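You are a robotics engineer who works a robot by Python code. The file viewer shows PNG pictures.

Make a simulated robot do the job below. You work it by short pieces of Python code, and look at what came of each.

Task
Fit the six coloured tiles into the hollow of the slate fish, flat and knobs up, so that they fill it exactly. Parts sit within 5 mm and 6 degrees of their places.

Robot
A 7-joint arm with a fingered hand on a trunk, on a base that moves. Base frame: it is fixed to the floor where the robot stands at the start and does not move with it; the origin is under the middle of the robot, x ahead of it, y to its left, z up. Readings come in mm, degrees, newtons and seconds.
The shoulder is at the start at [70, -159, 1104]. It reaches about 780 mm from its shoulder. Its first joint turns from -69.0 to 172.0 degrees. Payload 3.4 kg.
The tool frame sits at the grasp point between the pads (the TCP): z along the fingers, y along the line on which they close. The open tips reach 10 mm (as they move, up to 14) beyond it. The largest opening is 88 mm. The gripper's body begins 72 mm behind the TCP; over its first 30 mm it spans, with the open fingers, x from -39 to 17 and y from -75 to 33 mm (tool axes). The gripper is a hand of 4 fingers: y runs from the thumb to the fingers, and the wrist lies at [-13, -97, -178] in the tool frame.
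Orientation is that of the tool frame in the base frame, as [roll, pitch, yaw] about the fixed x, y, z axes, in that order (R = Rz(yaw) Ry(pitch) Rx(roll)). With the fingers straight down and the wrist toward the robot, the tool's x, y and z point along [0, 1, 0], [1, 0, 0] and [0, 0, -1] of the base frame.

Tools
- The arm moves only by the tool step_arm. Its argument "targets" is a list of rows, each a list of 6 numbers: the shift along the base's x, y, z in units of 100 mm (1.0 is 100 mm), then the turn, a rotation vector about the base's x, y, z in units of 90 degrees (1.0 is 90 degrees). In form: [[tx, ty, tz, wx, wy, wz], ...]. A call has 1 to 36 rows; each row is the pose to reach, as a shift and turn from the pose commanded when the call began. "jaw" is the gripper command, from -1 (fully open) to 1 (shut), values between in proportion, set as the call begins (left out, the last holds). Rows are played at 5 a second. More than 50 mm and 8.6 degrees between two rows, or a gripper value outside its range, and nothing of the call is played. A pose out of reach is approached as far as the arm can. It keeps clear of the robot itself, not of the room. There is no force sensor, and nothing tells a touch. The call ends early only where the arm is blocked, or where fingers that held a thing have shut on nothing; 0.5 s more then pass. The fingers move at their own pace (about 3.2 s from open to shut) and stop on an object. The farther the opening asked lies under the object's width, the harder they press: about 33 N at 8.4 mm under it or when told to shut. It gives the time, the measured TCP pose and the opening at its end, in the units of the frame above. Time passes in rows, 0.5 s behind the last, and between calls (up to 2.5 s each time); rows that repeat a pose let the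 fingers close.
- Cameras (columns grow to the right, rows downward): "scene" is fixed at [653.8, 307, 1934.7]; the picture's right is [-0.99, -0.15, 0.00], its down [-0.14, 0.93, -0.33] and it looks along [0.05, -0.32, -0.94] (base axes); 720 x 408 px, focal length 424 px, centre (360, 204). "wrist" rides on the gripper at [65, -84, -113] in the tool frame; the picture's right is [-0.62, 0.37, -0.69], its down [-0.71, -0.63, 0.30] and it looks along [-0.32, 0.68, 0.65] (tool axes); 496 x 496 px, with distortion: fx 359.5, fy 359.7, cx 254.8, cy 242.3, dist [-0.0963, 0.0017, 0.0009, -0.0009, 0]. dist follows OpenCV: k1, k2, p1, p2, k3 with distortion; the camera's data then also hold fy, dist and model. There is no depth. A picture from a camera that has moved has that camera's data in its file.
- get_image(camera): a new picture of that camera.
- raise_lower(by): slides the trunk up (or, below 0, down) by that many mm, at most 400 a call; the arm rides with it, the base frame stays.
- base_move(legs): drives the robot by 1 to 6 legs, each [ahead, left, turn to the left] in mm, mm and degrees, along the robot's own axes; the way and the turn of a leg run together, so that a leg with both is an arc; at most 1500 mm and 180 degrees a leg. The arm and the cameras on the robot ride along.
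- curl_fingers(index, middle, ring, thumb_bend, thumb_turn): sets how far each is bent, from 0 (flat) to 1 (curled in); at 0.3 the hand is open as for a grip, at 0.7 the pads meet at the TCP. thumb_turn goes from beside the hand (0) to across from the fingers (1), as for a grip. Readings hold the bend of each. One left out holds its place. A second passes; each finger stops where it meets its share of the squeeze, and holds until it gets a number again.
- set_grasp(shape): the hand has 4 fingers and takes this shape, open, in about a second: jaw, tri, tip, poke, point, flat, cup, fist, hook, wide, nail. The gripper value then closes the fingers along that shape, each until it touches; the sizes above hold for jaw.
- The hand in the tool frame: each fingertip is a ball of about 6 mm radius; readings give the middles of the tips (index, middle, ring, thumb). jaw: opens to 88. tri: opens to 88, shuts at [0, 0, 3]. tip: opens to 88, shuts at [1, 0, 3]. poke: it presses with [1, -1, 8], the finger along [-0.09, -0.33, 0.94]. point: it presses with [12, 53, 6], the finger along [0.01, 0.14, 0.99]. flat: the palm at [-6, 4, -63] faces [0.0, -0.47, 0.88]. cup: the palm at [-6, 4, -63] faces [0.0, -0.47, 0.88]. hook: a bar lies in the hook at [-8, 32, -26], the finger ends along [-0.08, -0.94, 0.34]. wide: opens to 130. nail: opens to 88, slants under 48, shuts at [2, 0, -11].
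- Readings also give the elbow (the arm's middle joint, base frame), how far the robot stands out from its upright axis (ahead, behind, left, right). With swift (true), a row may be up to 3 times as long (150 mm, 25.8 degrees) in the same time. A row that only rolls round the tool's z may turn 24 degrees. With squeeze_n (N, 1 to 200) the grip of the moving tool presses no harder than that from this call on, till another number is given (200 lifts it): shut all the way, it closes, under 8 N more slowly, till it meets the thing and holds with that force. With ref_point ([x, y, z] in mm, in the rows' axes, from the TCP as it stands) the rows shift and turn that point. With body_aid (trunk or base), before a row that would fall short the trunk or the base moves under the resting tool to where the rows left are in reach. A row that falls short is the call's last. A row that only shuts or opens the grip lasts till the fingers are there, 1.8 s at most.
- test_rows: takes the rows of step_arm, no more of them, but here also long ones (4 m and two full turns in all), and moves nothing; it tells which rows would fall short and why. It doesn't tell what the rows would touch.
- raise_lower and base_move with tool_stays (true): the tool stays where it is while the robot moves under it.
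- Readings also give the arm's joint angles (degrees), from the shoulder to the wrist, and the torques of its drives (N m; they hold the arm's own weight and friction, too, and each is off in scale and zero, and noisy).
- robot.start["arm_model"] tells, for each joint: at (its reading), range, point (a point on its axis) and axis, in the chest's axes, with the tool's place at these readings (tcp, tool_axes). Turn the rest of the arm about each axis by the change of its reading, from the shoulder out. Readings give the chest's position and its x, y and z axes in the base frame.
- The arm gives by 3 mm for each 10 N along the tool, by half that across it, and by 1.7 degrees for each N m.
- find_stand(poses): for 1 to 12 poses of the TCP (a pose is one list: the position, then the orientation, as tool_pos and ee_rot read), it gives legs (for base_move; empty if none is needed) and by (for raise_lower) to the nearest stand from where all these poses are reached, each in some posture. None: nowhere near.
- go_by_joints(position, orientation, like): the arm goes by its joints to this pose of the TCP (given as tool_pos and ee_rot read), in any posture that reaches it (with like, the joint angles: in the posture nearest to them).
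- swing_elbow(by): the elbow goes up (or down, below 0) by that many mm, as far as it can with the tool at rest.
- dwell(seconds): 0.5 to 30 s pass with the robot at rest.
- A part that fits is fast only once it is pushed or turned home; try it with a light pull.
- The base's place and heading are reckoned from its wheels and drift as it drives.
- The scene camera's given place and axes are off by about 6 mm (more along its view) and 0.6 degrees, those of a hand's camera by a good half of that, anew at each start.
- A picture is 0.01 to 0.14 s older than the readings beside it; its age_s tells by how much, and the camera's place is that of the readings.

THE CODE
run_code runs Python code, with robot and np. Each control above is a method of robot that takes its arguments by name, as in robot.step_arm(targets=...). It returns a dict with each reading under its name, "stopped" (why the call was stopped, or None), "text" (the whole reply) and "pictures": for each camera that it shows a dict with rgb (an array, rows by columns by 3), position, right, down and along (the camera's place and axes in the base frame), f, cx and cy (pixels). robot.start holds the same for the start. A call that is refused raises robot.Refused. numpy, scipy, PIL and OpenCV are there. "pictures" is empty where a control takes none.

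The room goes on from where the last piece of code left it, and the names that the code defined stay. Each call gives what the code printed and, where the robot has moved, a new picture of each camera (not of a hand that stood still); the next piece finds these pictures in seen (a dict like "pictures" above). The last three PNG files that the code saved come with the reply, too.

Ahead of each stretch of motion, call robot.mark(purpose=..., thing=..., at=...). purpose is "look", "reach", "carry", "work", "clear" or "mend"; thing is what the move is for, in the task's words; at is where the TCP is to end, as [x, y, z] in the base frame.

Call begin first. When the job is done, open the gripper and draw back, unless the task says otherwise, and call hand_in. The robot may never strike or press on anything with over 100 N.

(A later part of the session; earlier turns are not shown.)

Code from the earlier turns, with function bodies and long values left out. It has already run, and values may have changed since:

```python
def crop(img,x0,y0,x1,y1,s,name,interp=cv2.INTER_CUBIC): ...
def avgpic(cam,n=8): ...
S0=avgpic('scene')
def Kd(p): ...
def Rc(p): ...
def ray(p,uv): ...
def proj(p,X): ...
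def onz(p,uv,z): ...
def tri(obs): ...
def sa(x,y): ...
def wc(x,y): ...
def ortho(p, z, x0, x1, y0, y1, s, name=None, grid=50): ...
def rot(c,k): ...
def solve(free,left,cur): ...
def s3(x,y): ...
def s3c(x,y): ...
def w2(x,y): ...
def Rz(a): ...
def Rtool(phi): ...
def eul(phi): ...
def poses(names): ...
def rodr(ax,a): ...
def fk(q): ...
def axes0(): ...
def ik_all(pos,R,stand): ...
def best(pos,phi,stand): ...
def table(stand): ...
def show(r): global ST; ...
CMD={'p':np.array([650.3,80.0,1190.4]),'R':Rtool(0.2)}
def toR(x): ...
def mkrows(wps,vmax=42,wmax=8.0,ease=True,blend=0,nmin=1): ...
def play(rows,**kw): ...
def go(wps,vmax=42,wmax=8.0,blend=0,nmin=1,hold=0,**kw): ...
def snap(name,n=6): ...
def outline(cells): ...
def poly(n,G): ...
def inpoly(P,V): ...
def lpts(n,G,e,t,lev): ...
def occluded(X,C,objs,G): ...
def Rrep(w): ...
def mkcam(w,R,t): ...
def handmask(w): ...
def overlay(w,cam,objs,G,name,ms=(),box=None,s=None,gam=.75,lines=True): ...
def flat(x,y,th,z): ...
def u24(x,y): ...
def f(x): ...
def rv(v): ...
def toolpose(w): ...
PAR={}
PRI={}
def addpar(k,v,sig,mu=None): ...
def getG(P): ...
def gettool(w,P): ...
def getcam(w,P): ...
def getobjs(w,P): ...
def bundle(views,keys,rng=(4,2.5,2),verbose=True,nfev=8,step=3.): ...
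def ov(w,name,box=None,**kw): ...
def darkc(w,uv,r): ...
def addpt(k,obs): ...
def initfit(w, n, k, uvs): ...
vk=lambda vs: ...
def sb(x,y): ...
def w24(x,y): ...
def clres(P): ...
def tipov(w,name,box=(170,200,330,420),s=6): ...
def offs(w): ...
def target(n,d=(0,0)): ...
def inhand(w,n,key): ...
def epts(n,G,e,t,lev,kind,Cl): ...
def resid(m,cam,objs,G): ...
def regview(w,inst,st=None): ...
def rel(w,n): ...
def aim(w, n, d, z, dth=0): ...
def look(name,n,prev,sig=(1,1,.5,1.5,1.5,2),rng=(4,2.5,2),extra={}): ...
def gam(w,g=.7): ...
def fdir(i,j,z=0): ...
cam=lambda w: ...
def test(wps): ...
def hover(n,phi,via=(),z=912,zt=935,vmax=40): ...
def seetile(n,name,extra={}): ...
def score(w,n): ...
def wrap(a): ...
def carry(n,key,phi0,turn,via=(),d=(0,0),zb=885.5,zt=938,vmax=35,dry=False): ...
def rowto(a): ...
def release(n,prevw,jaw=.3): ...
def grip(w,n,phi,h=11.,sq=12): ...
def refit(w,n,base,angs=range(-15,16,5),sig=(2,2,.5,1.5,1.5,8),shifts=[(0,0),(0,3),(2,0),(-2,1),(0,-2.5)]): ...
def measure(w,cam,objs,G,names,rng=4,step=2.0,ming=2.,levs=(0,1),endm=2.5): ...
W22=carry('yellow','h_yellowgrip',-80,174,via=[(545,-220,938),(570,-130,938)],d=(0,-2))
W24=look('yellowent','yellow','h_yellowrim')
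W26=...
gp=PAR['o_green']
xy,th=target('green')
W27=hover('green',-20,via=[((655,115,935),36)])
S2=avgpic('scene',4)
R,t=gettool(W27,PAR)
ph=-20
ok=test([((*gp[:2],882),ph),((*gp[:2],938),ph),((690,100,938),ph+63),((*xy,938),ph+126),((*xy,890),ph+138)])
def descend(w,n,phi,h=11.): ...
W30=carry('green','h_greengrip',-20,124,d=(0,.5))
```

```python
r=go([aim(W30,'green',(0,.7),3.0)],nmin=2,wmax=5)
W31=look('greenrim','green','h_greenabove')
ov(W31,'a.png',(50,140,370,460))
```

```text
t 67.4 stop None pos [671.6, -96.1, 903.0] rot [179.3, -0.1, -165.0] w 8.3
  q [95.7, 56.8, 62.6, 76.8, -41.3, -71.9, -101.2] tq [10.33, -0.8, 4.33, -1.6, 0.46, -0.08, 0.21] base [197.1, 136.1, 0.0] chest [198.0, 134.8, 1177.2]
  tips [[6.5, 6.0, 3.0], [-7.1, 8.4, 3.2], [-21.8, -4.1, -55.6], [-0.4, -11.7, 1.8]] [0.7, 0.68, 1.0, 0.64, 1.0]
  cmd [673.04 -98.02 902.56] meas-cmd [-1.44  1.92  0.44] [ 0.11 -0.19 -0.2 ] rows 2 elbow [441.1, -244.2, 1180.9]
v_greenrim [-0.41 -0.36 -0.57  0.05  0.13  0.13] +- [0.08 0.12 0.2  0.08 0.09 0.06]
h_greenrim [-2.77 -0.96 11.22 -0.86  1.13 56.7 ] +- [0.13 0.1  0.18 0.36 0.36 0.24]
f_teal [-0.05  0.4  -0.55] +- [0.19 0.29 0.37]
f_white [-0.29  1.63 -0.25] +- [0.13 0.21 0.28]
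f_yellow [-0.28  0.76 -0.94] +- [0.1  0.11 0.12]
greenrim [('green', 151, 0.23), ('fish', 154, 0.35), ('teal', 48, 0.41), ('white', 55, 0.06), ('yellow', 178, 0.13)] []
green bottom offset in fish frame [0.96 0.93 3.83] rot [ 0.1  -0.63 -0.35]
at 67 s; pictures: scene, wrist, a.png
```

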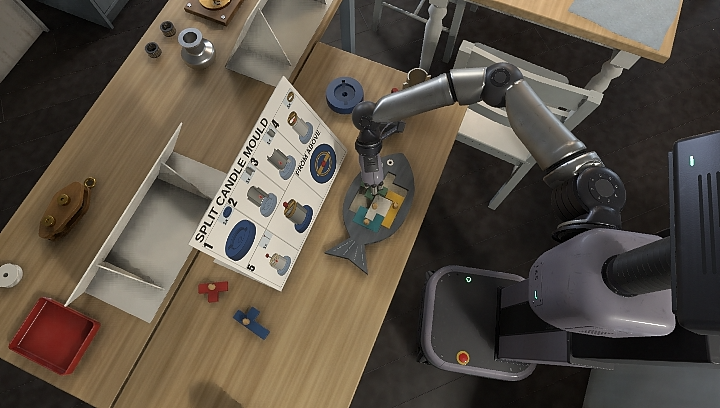

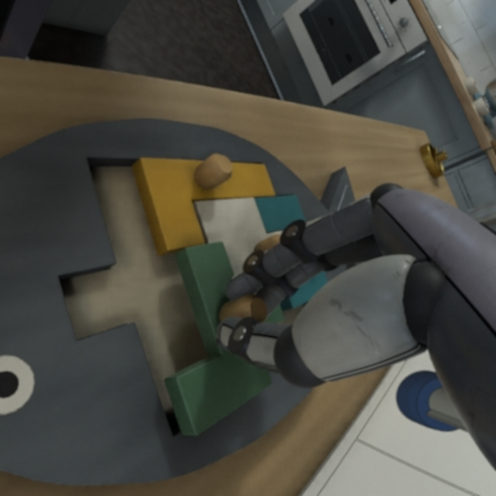

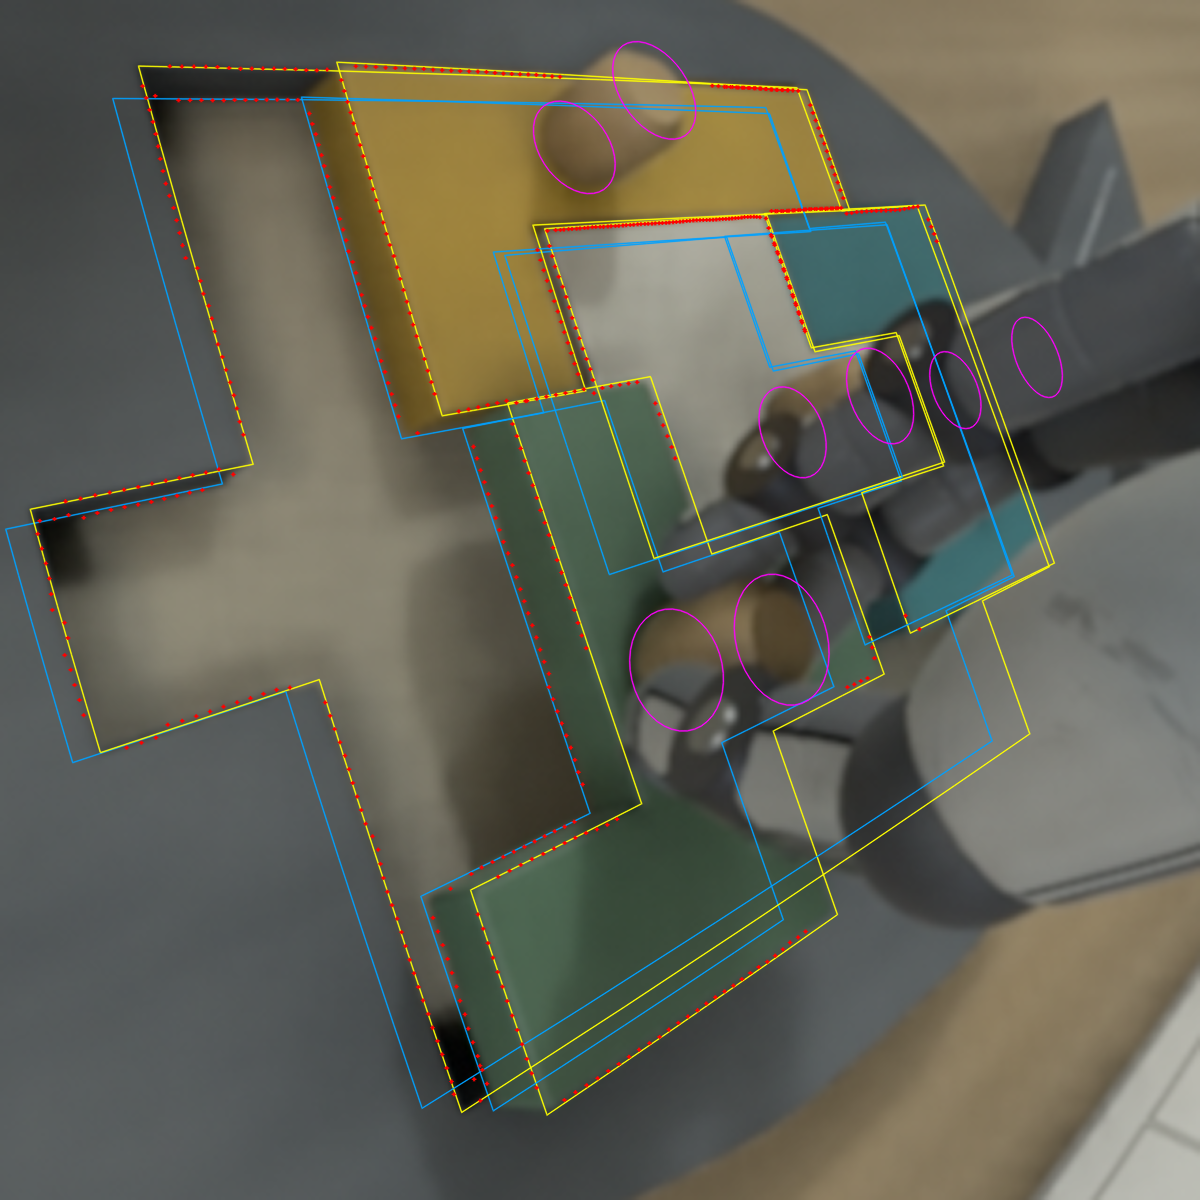

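```python
r=play([rowto(aim(W31,'green',d,z)) for d,z in[((.5,.8),1.2),((-.2,.8),.4),((-.1,.8),-1.),((0,.8),-2.8)]])
W32=look('greenent','green','h_greenrim')
ov(W32,'a.png',(50,140,370,460));crop(gam(W32),50,140,370,460,3.7,'b.png')
```

```text
t 68.5 stop None pos [671.4, -96.1, 896.4] rot [179.1, -0.8, -164.6] w 8.3
  q [94.9, 56.3, 62.3, 76.0, -41.0, -72.1, -102.0] tq [10.44, -0.75, 4.23, -1.61, 0.46, -0.09, 0.17] base [197.1, 136.1, 0.0] chest [198.1, 134.8, 1177.2]
  tips [[6.5, 6.0, 3.0], [-7.1, 8.4, 3.2], [-21.8, -4.1, -55.6], [-0.4, -11.7, 1.8]] [0.7, 0.68, 1.0, 0.64, 1.0]
  cmd [672.32 -97.91 895.96] meas-cmd [-0.92  1.81  0.44] [ 0.02 -0.09 -0.15] rows 4 elbow [441.3, -241.5, 1178.2]
v_greenent [-0.87 -0.25  0.71 -0.04  0.12  0.2 ] +- [0.08 0.15 0.24 0.08 0.1  0.06]
h_greenent [-2.63 -1.06 10.99 -0.89  1.06 56.83] +- [0.13 0.14 0.19 0.37 0.39 0.23]
f_teal [-0.2   0.51 -0.65] +- [0.19 0.31 0.36]
f_white [-0.29  1.77 -0.27] +- [0.13 0.23 0.28]
f_yellow [-0.33  0.84 -0.96] +- [0.11 0.11 0.13]
greenent [('green', 137, 0.22), ('fish', 152, 0.55), ('teal', 42, 0.36), ('white', 52, 0.09), ('yellow', 170, 0.14)] []
green bottom offset in fish frame [-0.77 -0.36 -2.17] rot [-0.05 -0.02  0.24]
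at 68 s; pictures: scene, wrist, a.png, b.png
```

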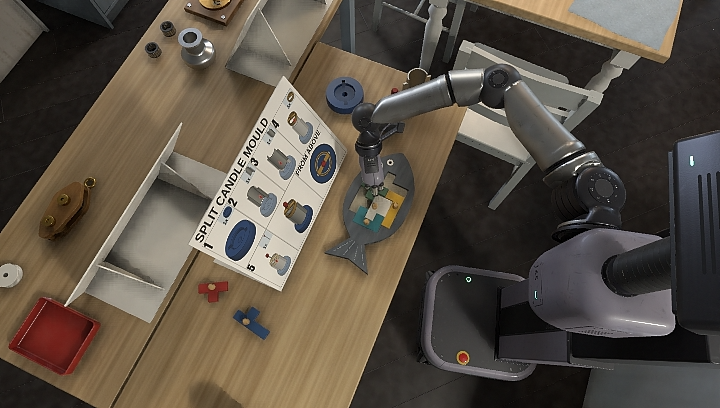

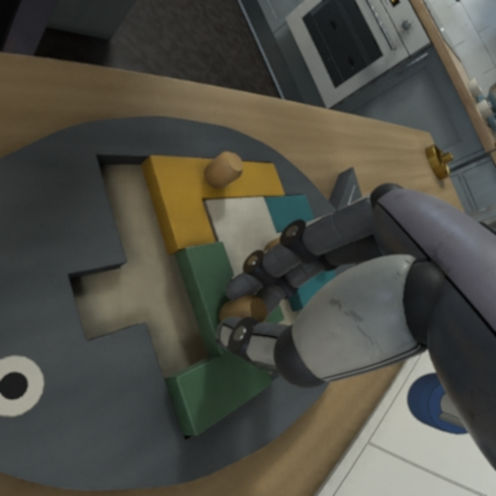

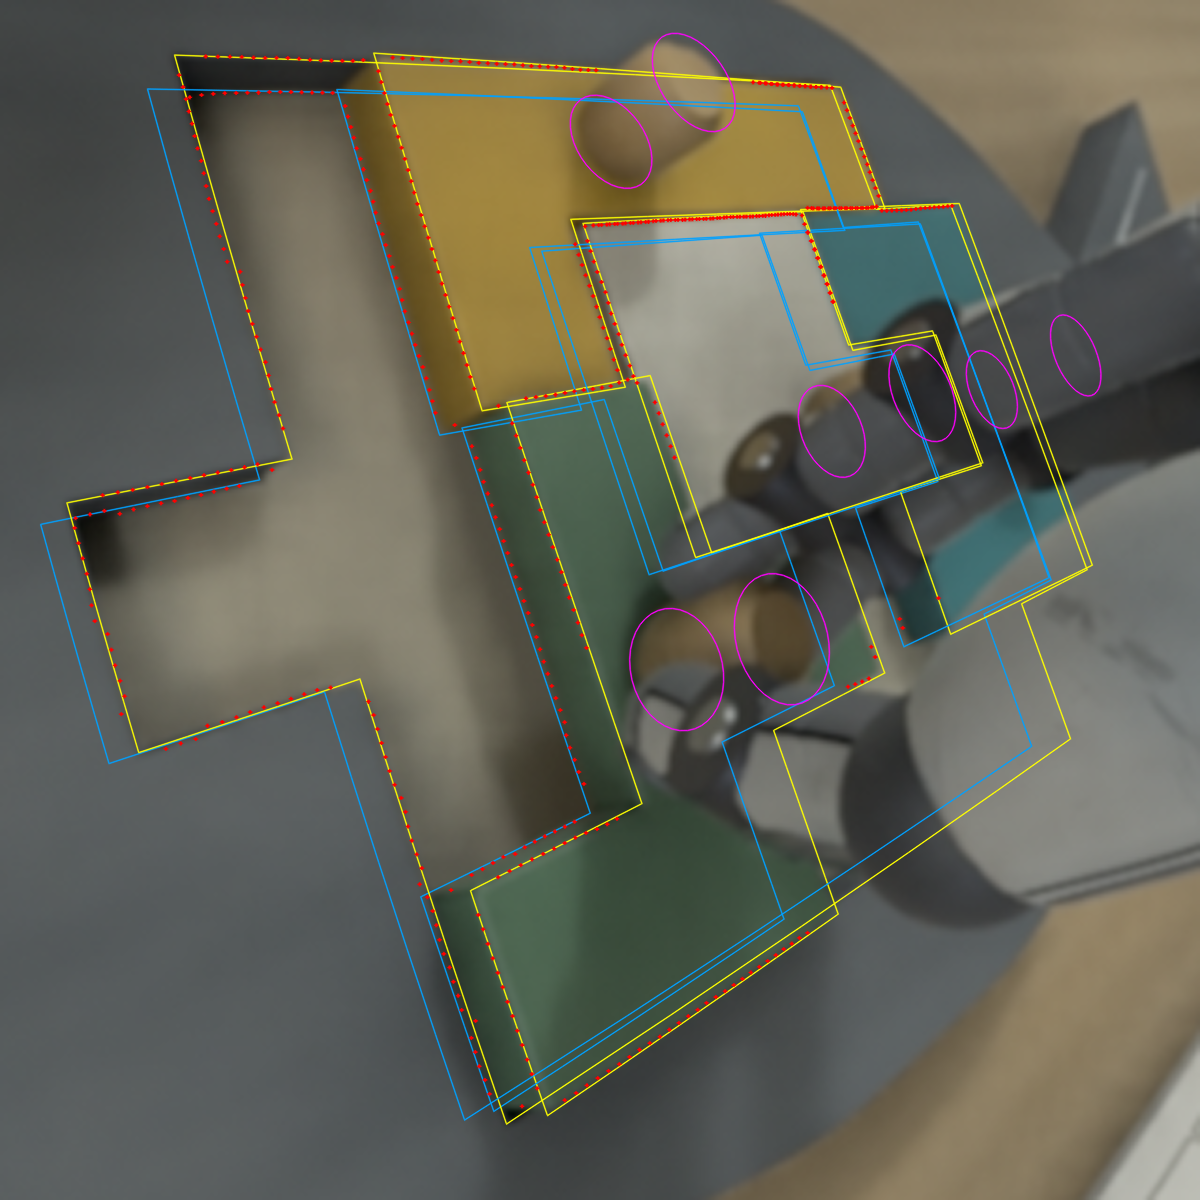

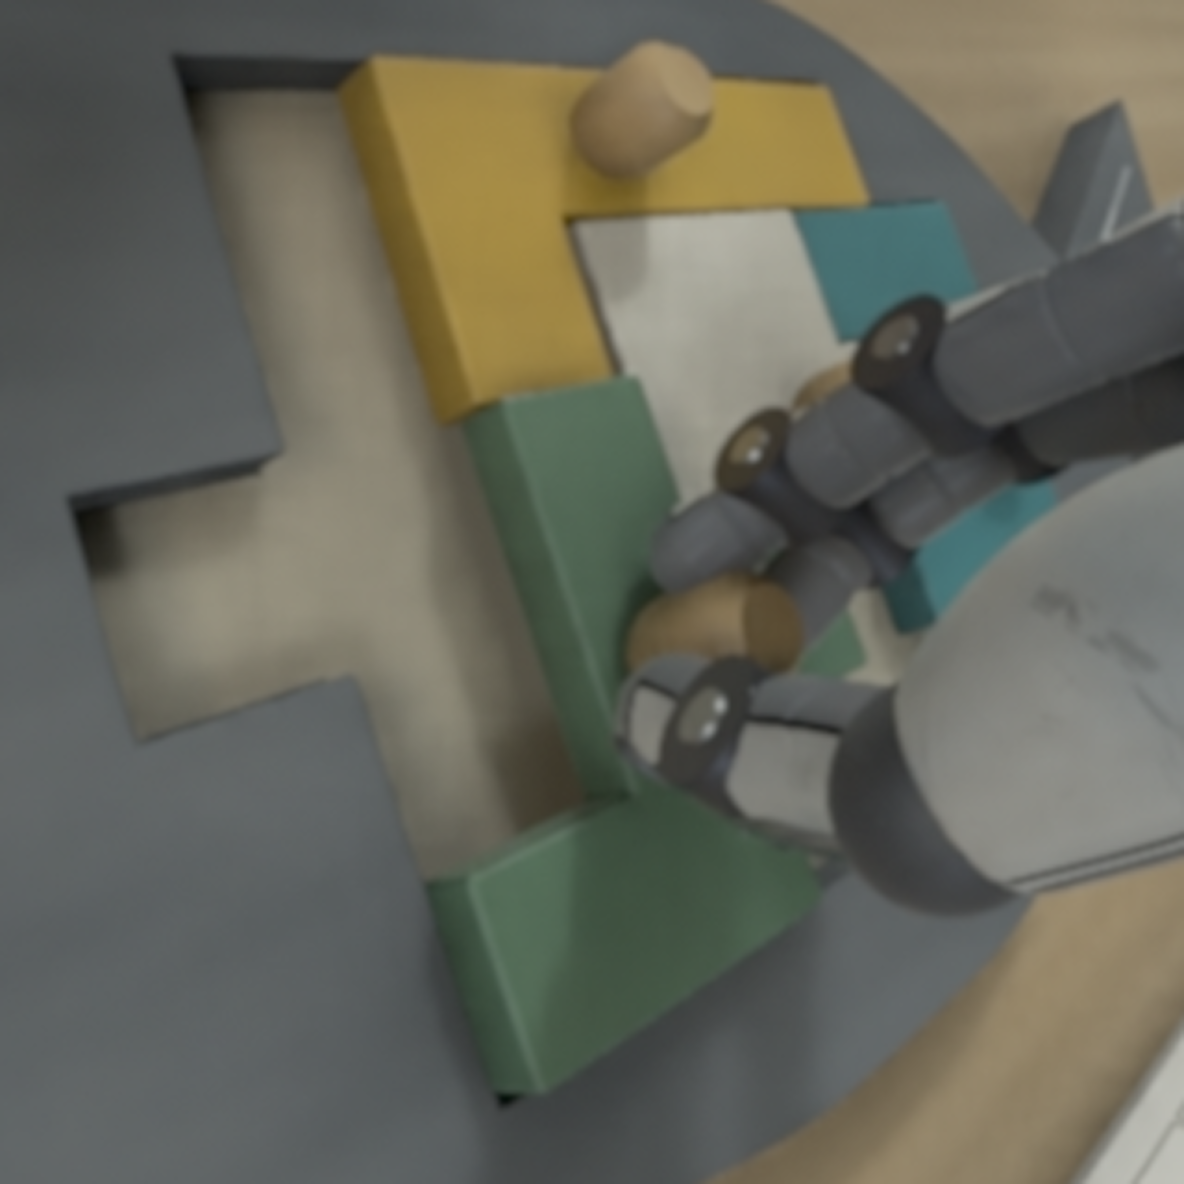

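```python
r=go([(CMD['p']+fdir(.8,0,-5.7),CMD['R'])],vmax=3)
W33=look('greenin','green','h_greenent')
b,a=rel(W33,'green')
if b[2]<-6.9 and np.abs(a).max()<2.2:
    W34=release('green',W33);ov(W34,'b.png',(50,130,380,460));crop(gam(W34),50,130,380,460,3.6,'c.png')
ov(W33,'a.png',(50,130,380,460))
```

```text
t 69.2 stop None pos [672.3, -96.8, 891.7] rot [179.0, -0.7, -164.5] w 8.3
  q [94.1, 55.8, 62.2, 75.2, -40.7, -71.7, -102.8] tq [10.44, -0.65, 4.12, -1.56, 0.41, -0.11, 0.17] base [197.1, 136.1, 0.0] chest [198.0, 134.8, 1177.2]
  tips [[6.5, 6.0, 3.0], [-7.1, 8.4, 3.2], [-21.8, -4.1, -55.6], [-0.4, -11.7, 1.8]] [0.7, 0.68, 1.0, 0.64, 1.0]
  cmd [673.08 -98.15 890.26] meas-cmd [-0.78  1.35  1.44] [ 0.15 -0.16 -0.05] rows 2 elbow [445.9, -240.7, 1178.8]
v_greenin [-1.56 -0.07 -0.52 -0.12  0.07  0.06] +- [0.06 0.09 0.14 0.07 0.08 0.06]
h_greenin [-2.54 -0.83 11.15 -0.66  0.26 57.04] +- [0.13 0.13 0.19 0.38 0.39 0.21]
f_teal [-0.42  0.47 -0.79] +- [0.2  0.32 0.37]
f_white [-0.28  1.74 -0.36] +- [0.12 0.21 0.27]
f_yellow [-0.31  0.88 -0.92] +- [0.1  0.1  0.13]
greenin [('green', 137, 0.13), ('fish', 156, 0.27), ('teal', 43, 0.35), ('white', 60, 0.11), ('yellow', 182, 0.16)] []
green bottom offset in fish frame [ 0.    0.15 -7.76] rot [0.48 0.51 0.46]
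green bottom offset in fish frame [ 0.    0.15 -7.76] rot [0.48 0.51 0.46]
t 70.7 stop None pos [672.3, -96.8, 891.4] rot [179.0, -0.7, -164.5] w 31.7
  q [94.1, 55.8, 62.2, 75.2, -40.7, -71.7, -102.8] tq [10.82, -0.12, 4.19, -1.36, 0.44, -0.17, 0.21] base [197.1, 136.1, 0.0] chest [198.0, 134.8, 1177.2]
  tips [[7.1, 21.5, 3.4], [-7.0, 20.7, 2.9], [-21.4, -6.5, -47.3], [0.3, -21.7, 2.3]] [0.56, 0.56, 0.96, 0.55, 1.0]
  cmd [673.08 -98.15 890.26] meas-cmd [-0.78  1.35  1.14] [ 0.15 -0.16 -0.05] rows 1 elbow [445.9, -240.7, 1178.8]
green bottom offset in fish frame [ 0.    0.15 -7.76] rot [0.48 0.51 0.46]
v_greenrel [-1.59 -0.09 -0.61 -0.15  0.07  0.05] +- [0.06 0.09 0.12 0.07 0.08 0.06]
f_teal [-0.1   0.66 -0.38] +- [0.2  0.27 0.36]
f_white [-0.27  1.66 -0.38] +- [0.13 0.21 0.27]
f_yellow [-0.26  0.82 -0.92] +- [0.1  0.1  0.13]
f_green [-0.    0.22  0.22] +- [0.09 0.1  0.16]
greenrel [('fish', 158, 0.35), ('teal', 48, 0.48), ('white', 58, 0.1), ('yellow', 183, 0.15), ('green', 123, 0.19)] []
at 71 s; pictures: scene, wrist, b.png, c.png, a.png
```

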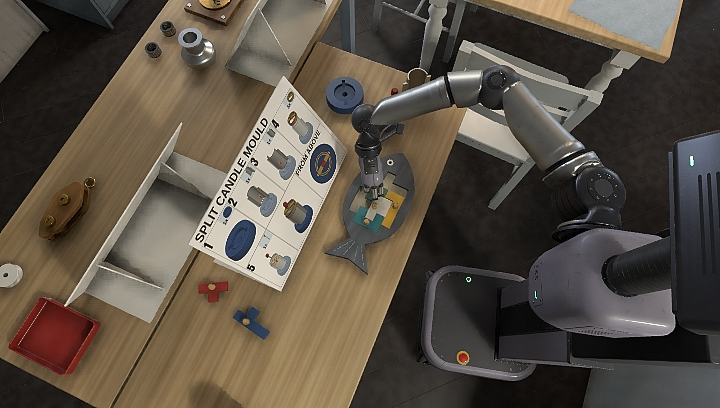

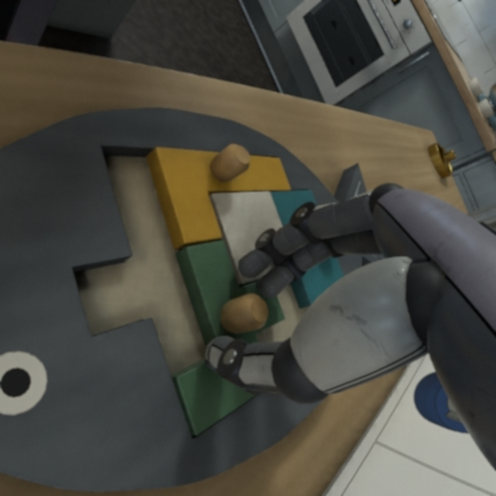

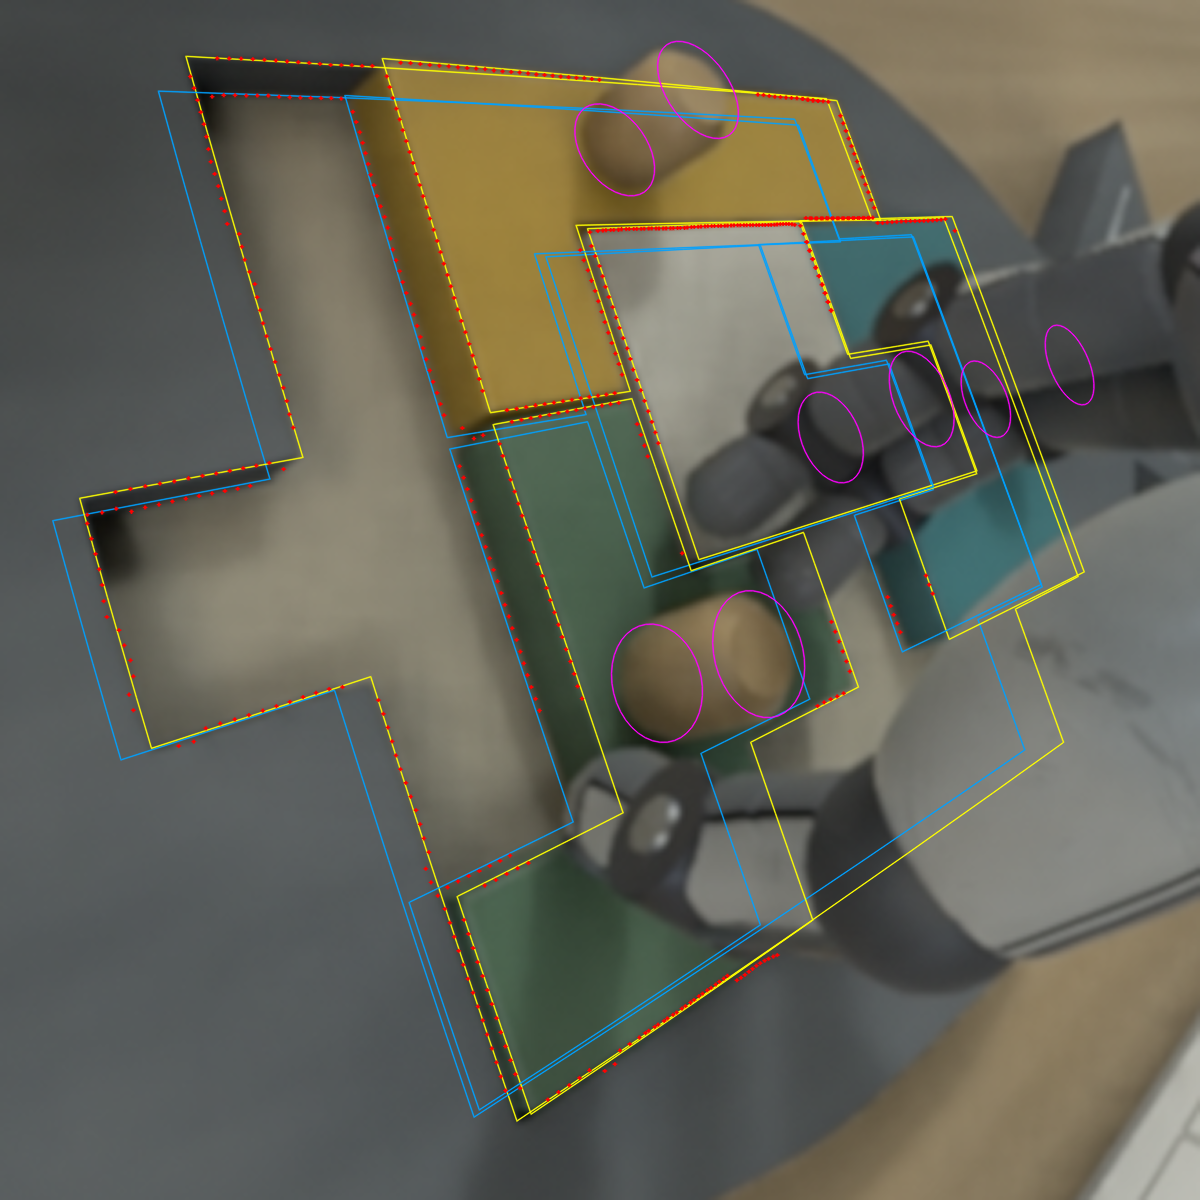

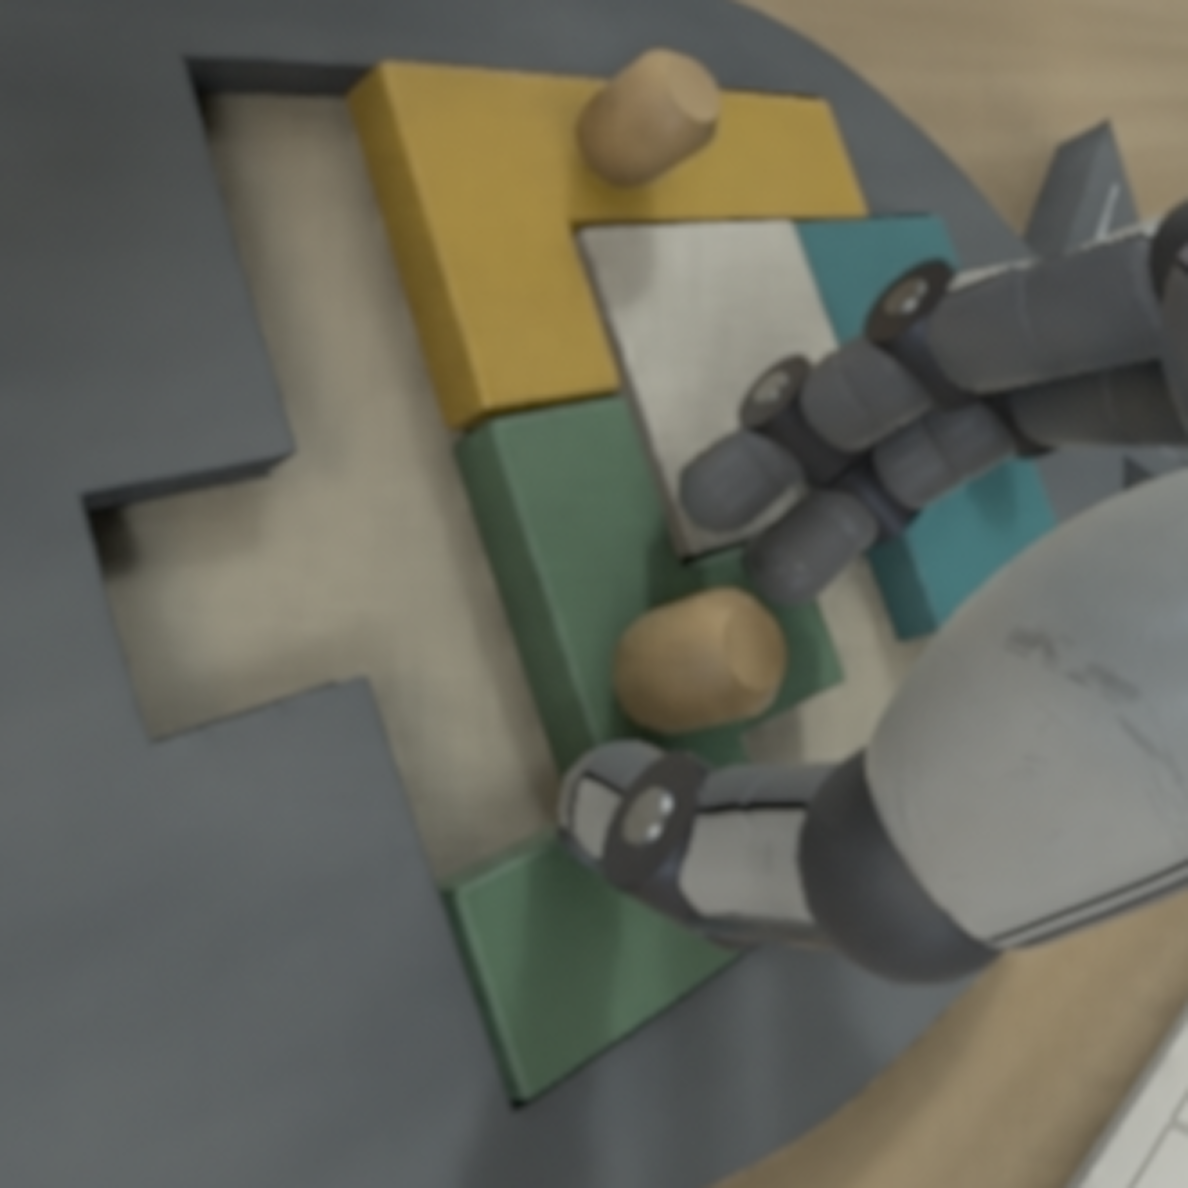

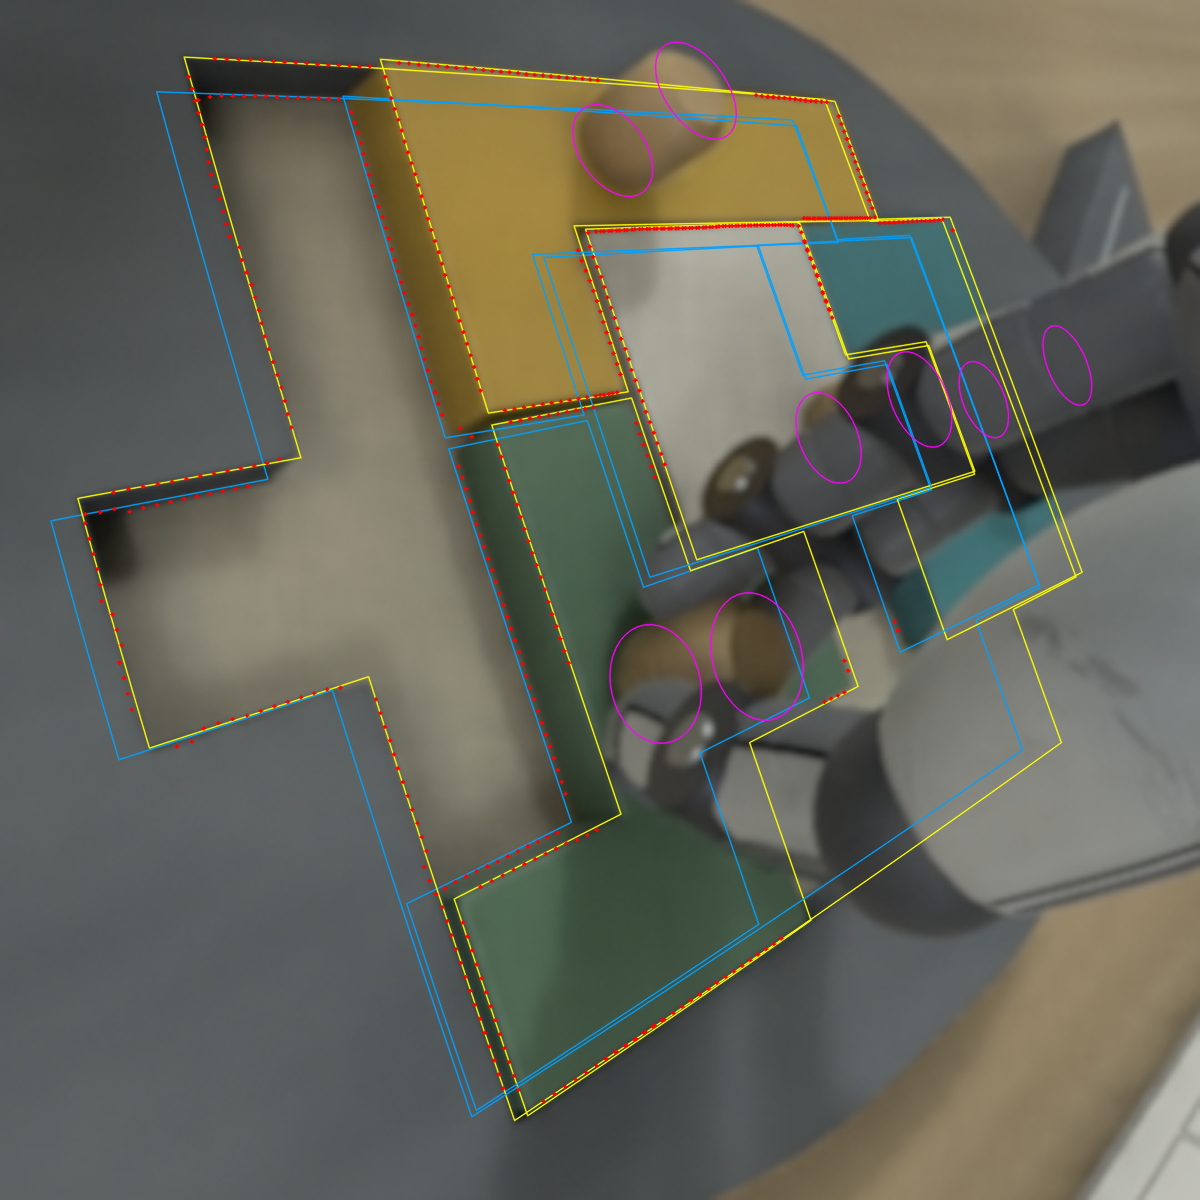

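```python
print('table left corner',onz(cam(W26),[(413,88)],861),onz(cam(W30),[(421,120)],861),'mould2',onz(cam(W24),[(451,190)],861))
print('right corner',onz(cam(S0),[s3(393,290)],861))
def best(pos,phi,stand,sgn=1):
    r=ik_all(pos,Rtool(phi),stand)
    if r is None: return -99,None,None
    Q,m,el=r; m=np.where((el[:,2]>1030)&(Q[:,5]*sgn>0),m,-98); i=np.argmax(m); return m[i],Q[i],el[i]
for st in [(400,330,0,1178),(390,350,0,1178),(380,360,0,1178),(370,370,0,1178),(350,380,0,1178),(400,370,-14,1178),(380,390,-14,1178),(340,360,15,1178)]:
    c=np.array(st[:2])+Rz(st[2])[:2,:2]@[250,261]
    print(st,c)
    for sg in(1,-1):print('   ',[(n,ph,round(best([*p,885],ph,st,sg)[0])) for n,p,ph in[('red',PAR['o_red'][:2],-35),('red',PAR['o_red'][:2],-25),('redpl',target('red')[0],25),('blue',PAR['o_blue'][:2],-45),('bluepl',target('blue')[0],-40),('blue',PAR['o_blue'][:2],75),('bluepl',target('blue')[0],85)]])
crop(gam(W22,.45),0,0,496,250,2.5,'a.png');crop(gam(W30,.45),0,0,496,250,2.5,'b.png')
```

```text
table left corner [[710.69 629.25 861.  ]] [[711.46 645.55 861.  ]] mould2 [[890.13 515.13 861.  ]]
right corner [[ 434.51 -431.01  861.  ]]
(400, 330, 0, 1178) [650. 591.]
    [('red', -35, 45), ('red', -25, 50), ('redpl', 25, 26), ('blue', -45, 37), ('bluepl', -40, 10), ('blue', 75, 40), ('bluepl', 85, 36)]
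    [('red', -35, 44), ('red', -25, 46), ('redpl', 25, 26), ('blue', -45, 37), ('bluepl', -40, 10), ('blue', 75, 60), ('bluepl', 85, 39)]
(390, 350, 0, 1178) [640. 611.]
    [('red', -35, 47), ('red', -25, 51), ('redpl', 25, 31), ('blue', -45, 39), ('bluepl', -40, 14), ('blue', 75, 43), ('bluepl', 85, 34)]
    [('red', -35, 46), ('red', -25, 47), ('redpl', 25, 31), ('blue', -45, 39), ('bluepl', -40, 14), ('blue', 75, 63), ('bluepl', 85, 41)]
(380, 360, 0, 1178) [630. 621.]
    [('red', -35, 47), ('red', -25, 51), ('redpl', 25, 35), ('blue', -45, 40), ('bluepl', -40, 17), ('blue', 75, 44), ('bluepl', 85, 32)]
    [('red', -35, 46), ('red', -25, 47), ('redpl', 25, 35), ('blue', -45, 40), ('bluepl', -40, 17), ('blue', 75, 63), ('bluepl', 85, 39)]
(370, 370, 0, 1178) [620. 631.]
    [('red', -35, 47), ('red', -25, 51), ('redpl', 25, 38), ('blue', -45, 41), ('bluepl', -40, 20), ('blue', 75, 47), ('bluepl', 85, 32)]
    [('red', -35, 45), ('red', -25, 47), ('redpl', 25, 37), ('blue', -45, 41), ('bluepl', -40, 20), ('blue', 75, 63), ('bluepl', 85, 36)]
(350, 380, 0, 1178) [600. 641.]
    [('red', -35, 44), ('red', -25, 47), ('redpl', 25, 43), ('blue', -45, 42), ('bluepl', -40, 24), ('blue', 75, 50), ('bluepl', 85, 30)]
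    [('red', -35, 43), ('red', -25, 46), ('redpl', 25, 41), ('blue', -45, 42), ('bluepl', -40, 24), ('blue', 75, 60), ('bluepl', 85, 32)]
(400, 370, -14, 1178) [705.72 562.77]
    [('red', -35, 30), ('red', -25, 33), ('redpl', 25, 37), ('blue', -45, 31), ('bluepl', -40, 19), ('blue', 75, 46), ('bluepl', 85, 32)]
    [('red', -35, 30), ('red', -25, 33), ('redpl', 25, 37), ('blue', -45, 31), ('bluepl', -40, 19), ('blue', 75, 46), ('bluepl', 85, 37)]
(380, 390, -14, 1178) [685.72 582.77]
    [('red', -35, 26), ('red', -25, 31), ('redpl', 25, 44), ('blue', -45, 32), ('bluepl', -40, 25), ('blue', 75, 44), ('bluepl', 85, 30)]
    [('red', -35, 26), ('red', -25, 31), ('redpl', 25, 44), ('blue', -45, 32), ('bluepl', -40, 25), ('blue', 75, 44), ('bluepl', 85, 38)]
(340, 360, 15, 1178) [513.93 676.81]
    [('red', -35, 60), ('red', -25, 64), ('redpl', 25, 40), ('blue', -45, 51), ('bluepl', -40, 22), ('blue', 75, 46), ('bluepl', 85, 30)]
    [('red', -35, 57), ('red', -25, 58), ('redpl', 25, 25), ('blue', -45, 46), ('bluepl', -40, 22), ('blue', 75, 67), ('bluepl', 85, 36)]
at 71 s; pictures: a.png, b.png
```

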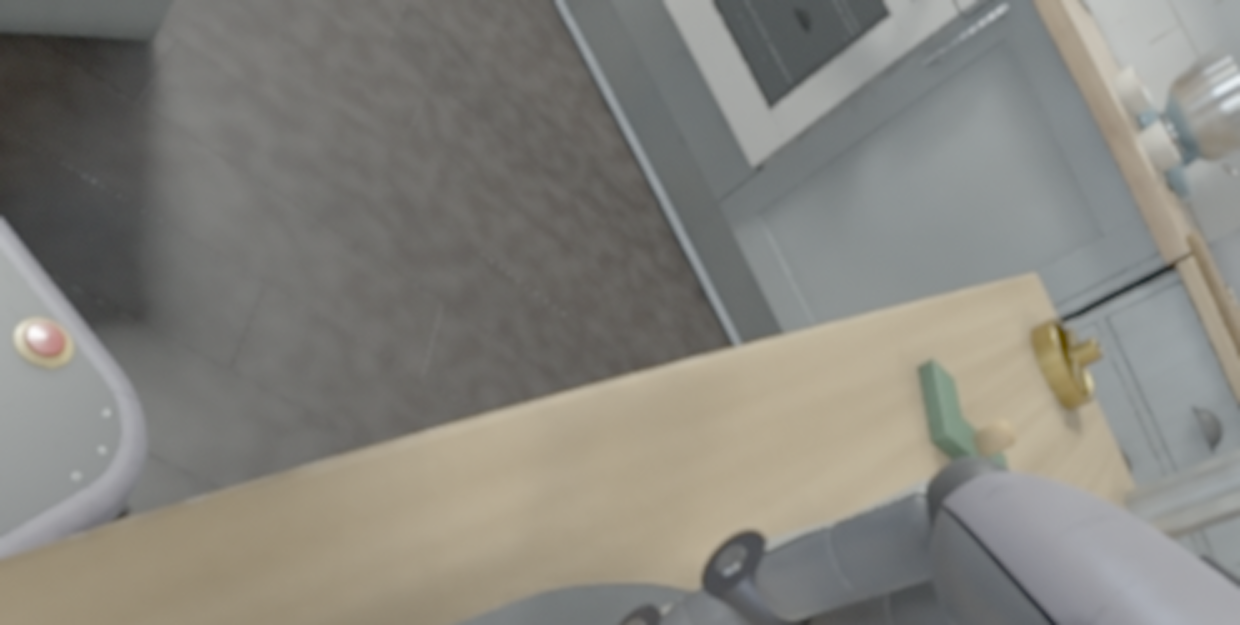

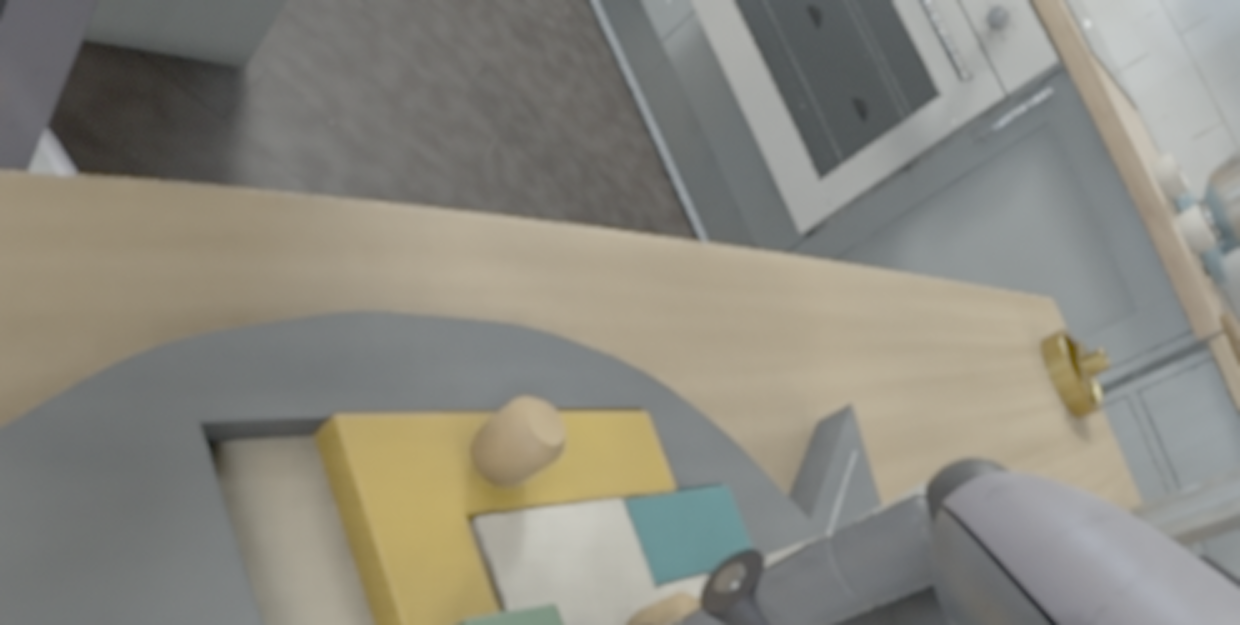

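```python
bp=PAR['o_blue'];robot.mark(purpose='reach',thing='blue tile',at=[float(bp[0]),float(bp[1]),881.])
up=CMD['p'].copy();up[2]=940
rows=mkrows([(up,CMD['R']),((675,55,950),-20)],40,8.2,True,.6)
t=robot.test_rows(targets=rows)['text'];print(t)
assert t.startswith('every')
r=play(rows);p0=np.array(r['tool_pos']);b0=np.array(r['robot x, y, heading'])
r=show(robot.base_move(legs=[[158,239,0]]));b1=np.array(r['robot x, y, heading'])
D=Rz(b1[2]-b0[2]);CMD['p']=D@(CMD['p']-np.r_[b0[:2],0])+np.r_[b1[:2],0];CMD['R']=D@CMD['R'];print(CMD['p'],np.array(r['tool_pos'])-CMD['p'])
robot.get_image(camera='wrist');W35=snap('B0')
addpar('stB',[0,0,0],[4,4,.4]);regview(W35,{'blue':'o_blue','red':'o_red'},'stB')
bundle([W35],['stB','o_red']+vk([W35]),rng=(7,5,3,2));ov(W35,'a.png')
S3=avgpic('scene',4);crop(S3['rgb'],330,145,430,245,10,'c.png')
```

```text
every row is in reach
fingertips at the last pose, as now bent (base frame): [[696.0, 56.0, 948.0], [692.0, 43.0, 948.0], [661.0, 39.0, 998.0], [654.0, 64.0, 949.0]]
t 74.9 stop None pos [673.3, 56.8, 951.6] rot [-179.9, -0.2, 70.0] w 31.8
  q [110.8, 37.9, 57.6, 120.9, -123.4, -74.7, 111.0] tq [9.86, -0.7, 4.43, -1.73, -0.25, -0.24, 0.25] base [197.1, 136.1, 0.0] chest [197.0, 134.6, 1179.3]
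  tips [[7.1, 21.5, 3.4], [-7.0, 20.7, 2.9], [-21.4, -6.5, -47.3], [0.3, -21.7, 2.3]] [0.56, 0.56, 0.95, 0.55, 1.0]
  cmd [675.  55. 950.] meas-cmd [-1.7  1.8  1.6] [0.22 0.03 0.  ] rows 19 elbow [489.7, -174.8, 1249.1]
t 77.3 stop None pos [831.6, 299.1, 950.4] rot [-180.0, -0.2, 70.4] w 31.8
  q [110.8, 37.9, 57.6, 120.9, -123.5, -74.6, 110.9] tq [10.13, -0.71, 4.28, -1.39, -0.31, -0.19, 0.22] base [351.7, 379.5, 0.3] chest [353.6, 374.4, 1179.3]
  tips [[7.1, 21.5, 3.4], [-7.0, 20.7, 2.9], [-21.4, -6.5, -47.3], [0.3, -21.7, 2.3]] [0.56, 0.56, 0.95, 0.55, 1.0]
[830.02 300.9  950.  ] [ 1.58 -1.8   0.4 ]
stB [1.95 2.65 0.03] +- [1.34 1.24 0.18]
o_red [1034.09  223.07   14.81] +- [0.43 0.45 0.49]
v_B0 [ 0.12  0.17  1.22  0.01 -0.03  0.  ] +- [0.97 0.97 0.53 0.11 0.11 0.11]
B0 [('blue', 97, 0.19), ('red', 96, 0.11)] []
at 77 s; pictures: scene, wrist, a.png, c.png
```

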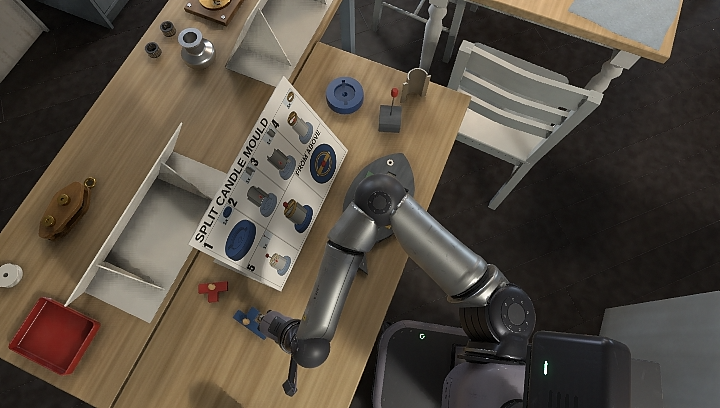

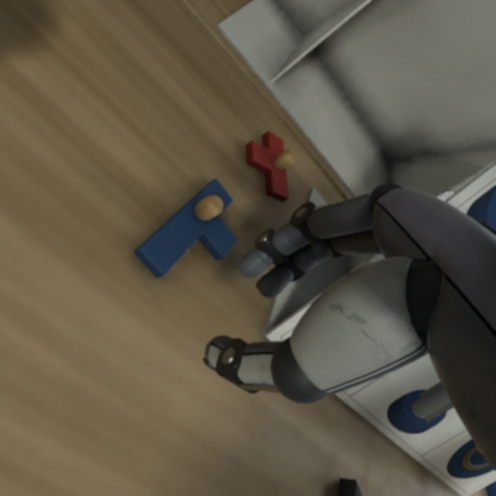

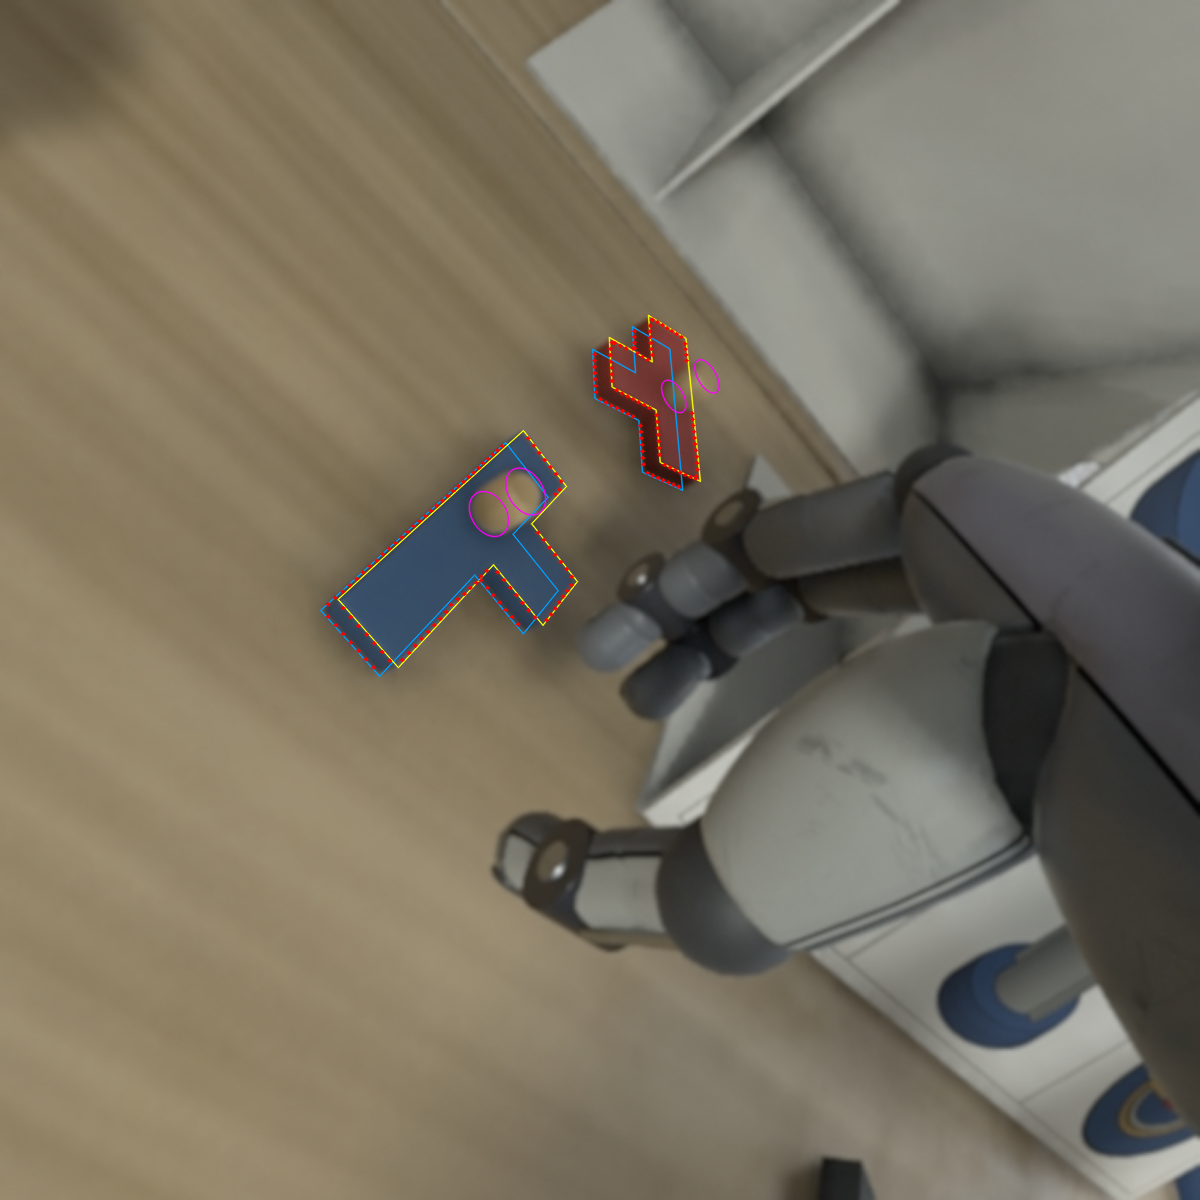

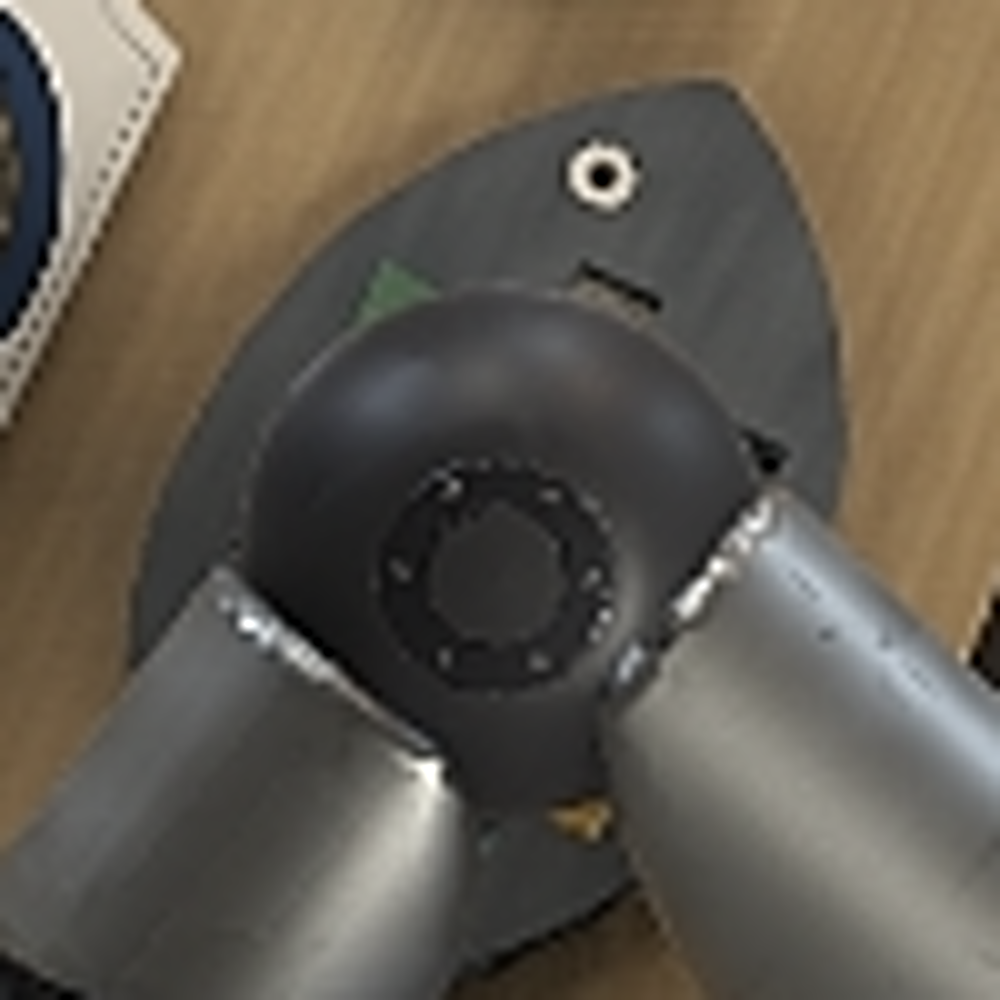

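```python
regview.__defaults__=('stB',)
OFF=offs(W35);print(OFF)
xy,th=target('blue');ph=-45
ok=test([((*bp[:2],912),ph),((*bp[:2],882),ph),((*bp[:2],938),ph),((790,265,938),ph),((700,80,938),ph+3),((*xy,938),ph+6),((*xy,890),ph+6)]);print(ok)
assert ok.startswith('every')
r=go([(np.r_[bp[:2],925]-OFF,ph),(np.r_[bp[:2],912]-OFF,ph)],vmax=35,blend=.5)
W36=seetile('blue','bluehover',{'red':'o_red'});print(offs(W36))
ov(W36,'a.png')
```

```text
[3.98 1.09 1.76]
would fall short: row 5, 6 (row 5: joint 4 at its end (1 is at the shoulder); short by 51.0 mm and 1.0 degrees; another posture of the arm reaches the last pose; with body_aid the robot looks for a place from which the rows are in reach)

Traceback (most recent call last):
  File "code50", line 6, in <module>
    assert ok.startswith('every')
           ~~~~~~~~~~~~~^^^^^^^^^
AssertionError
at 77 s; pictures: scene, wrist
```

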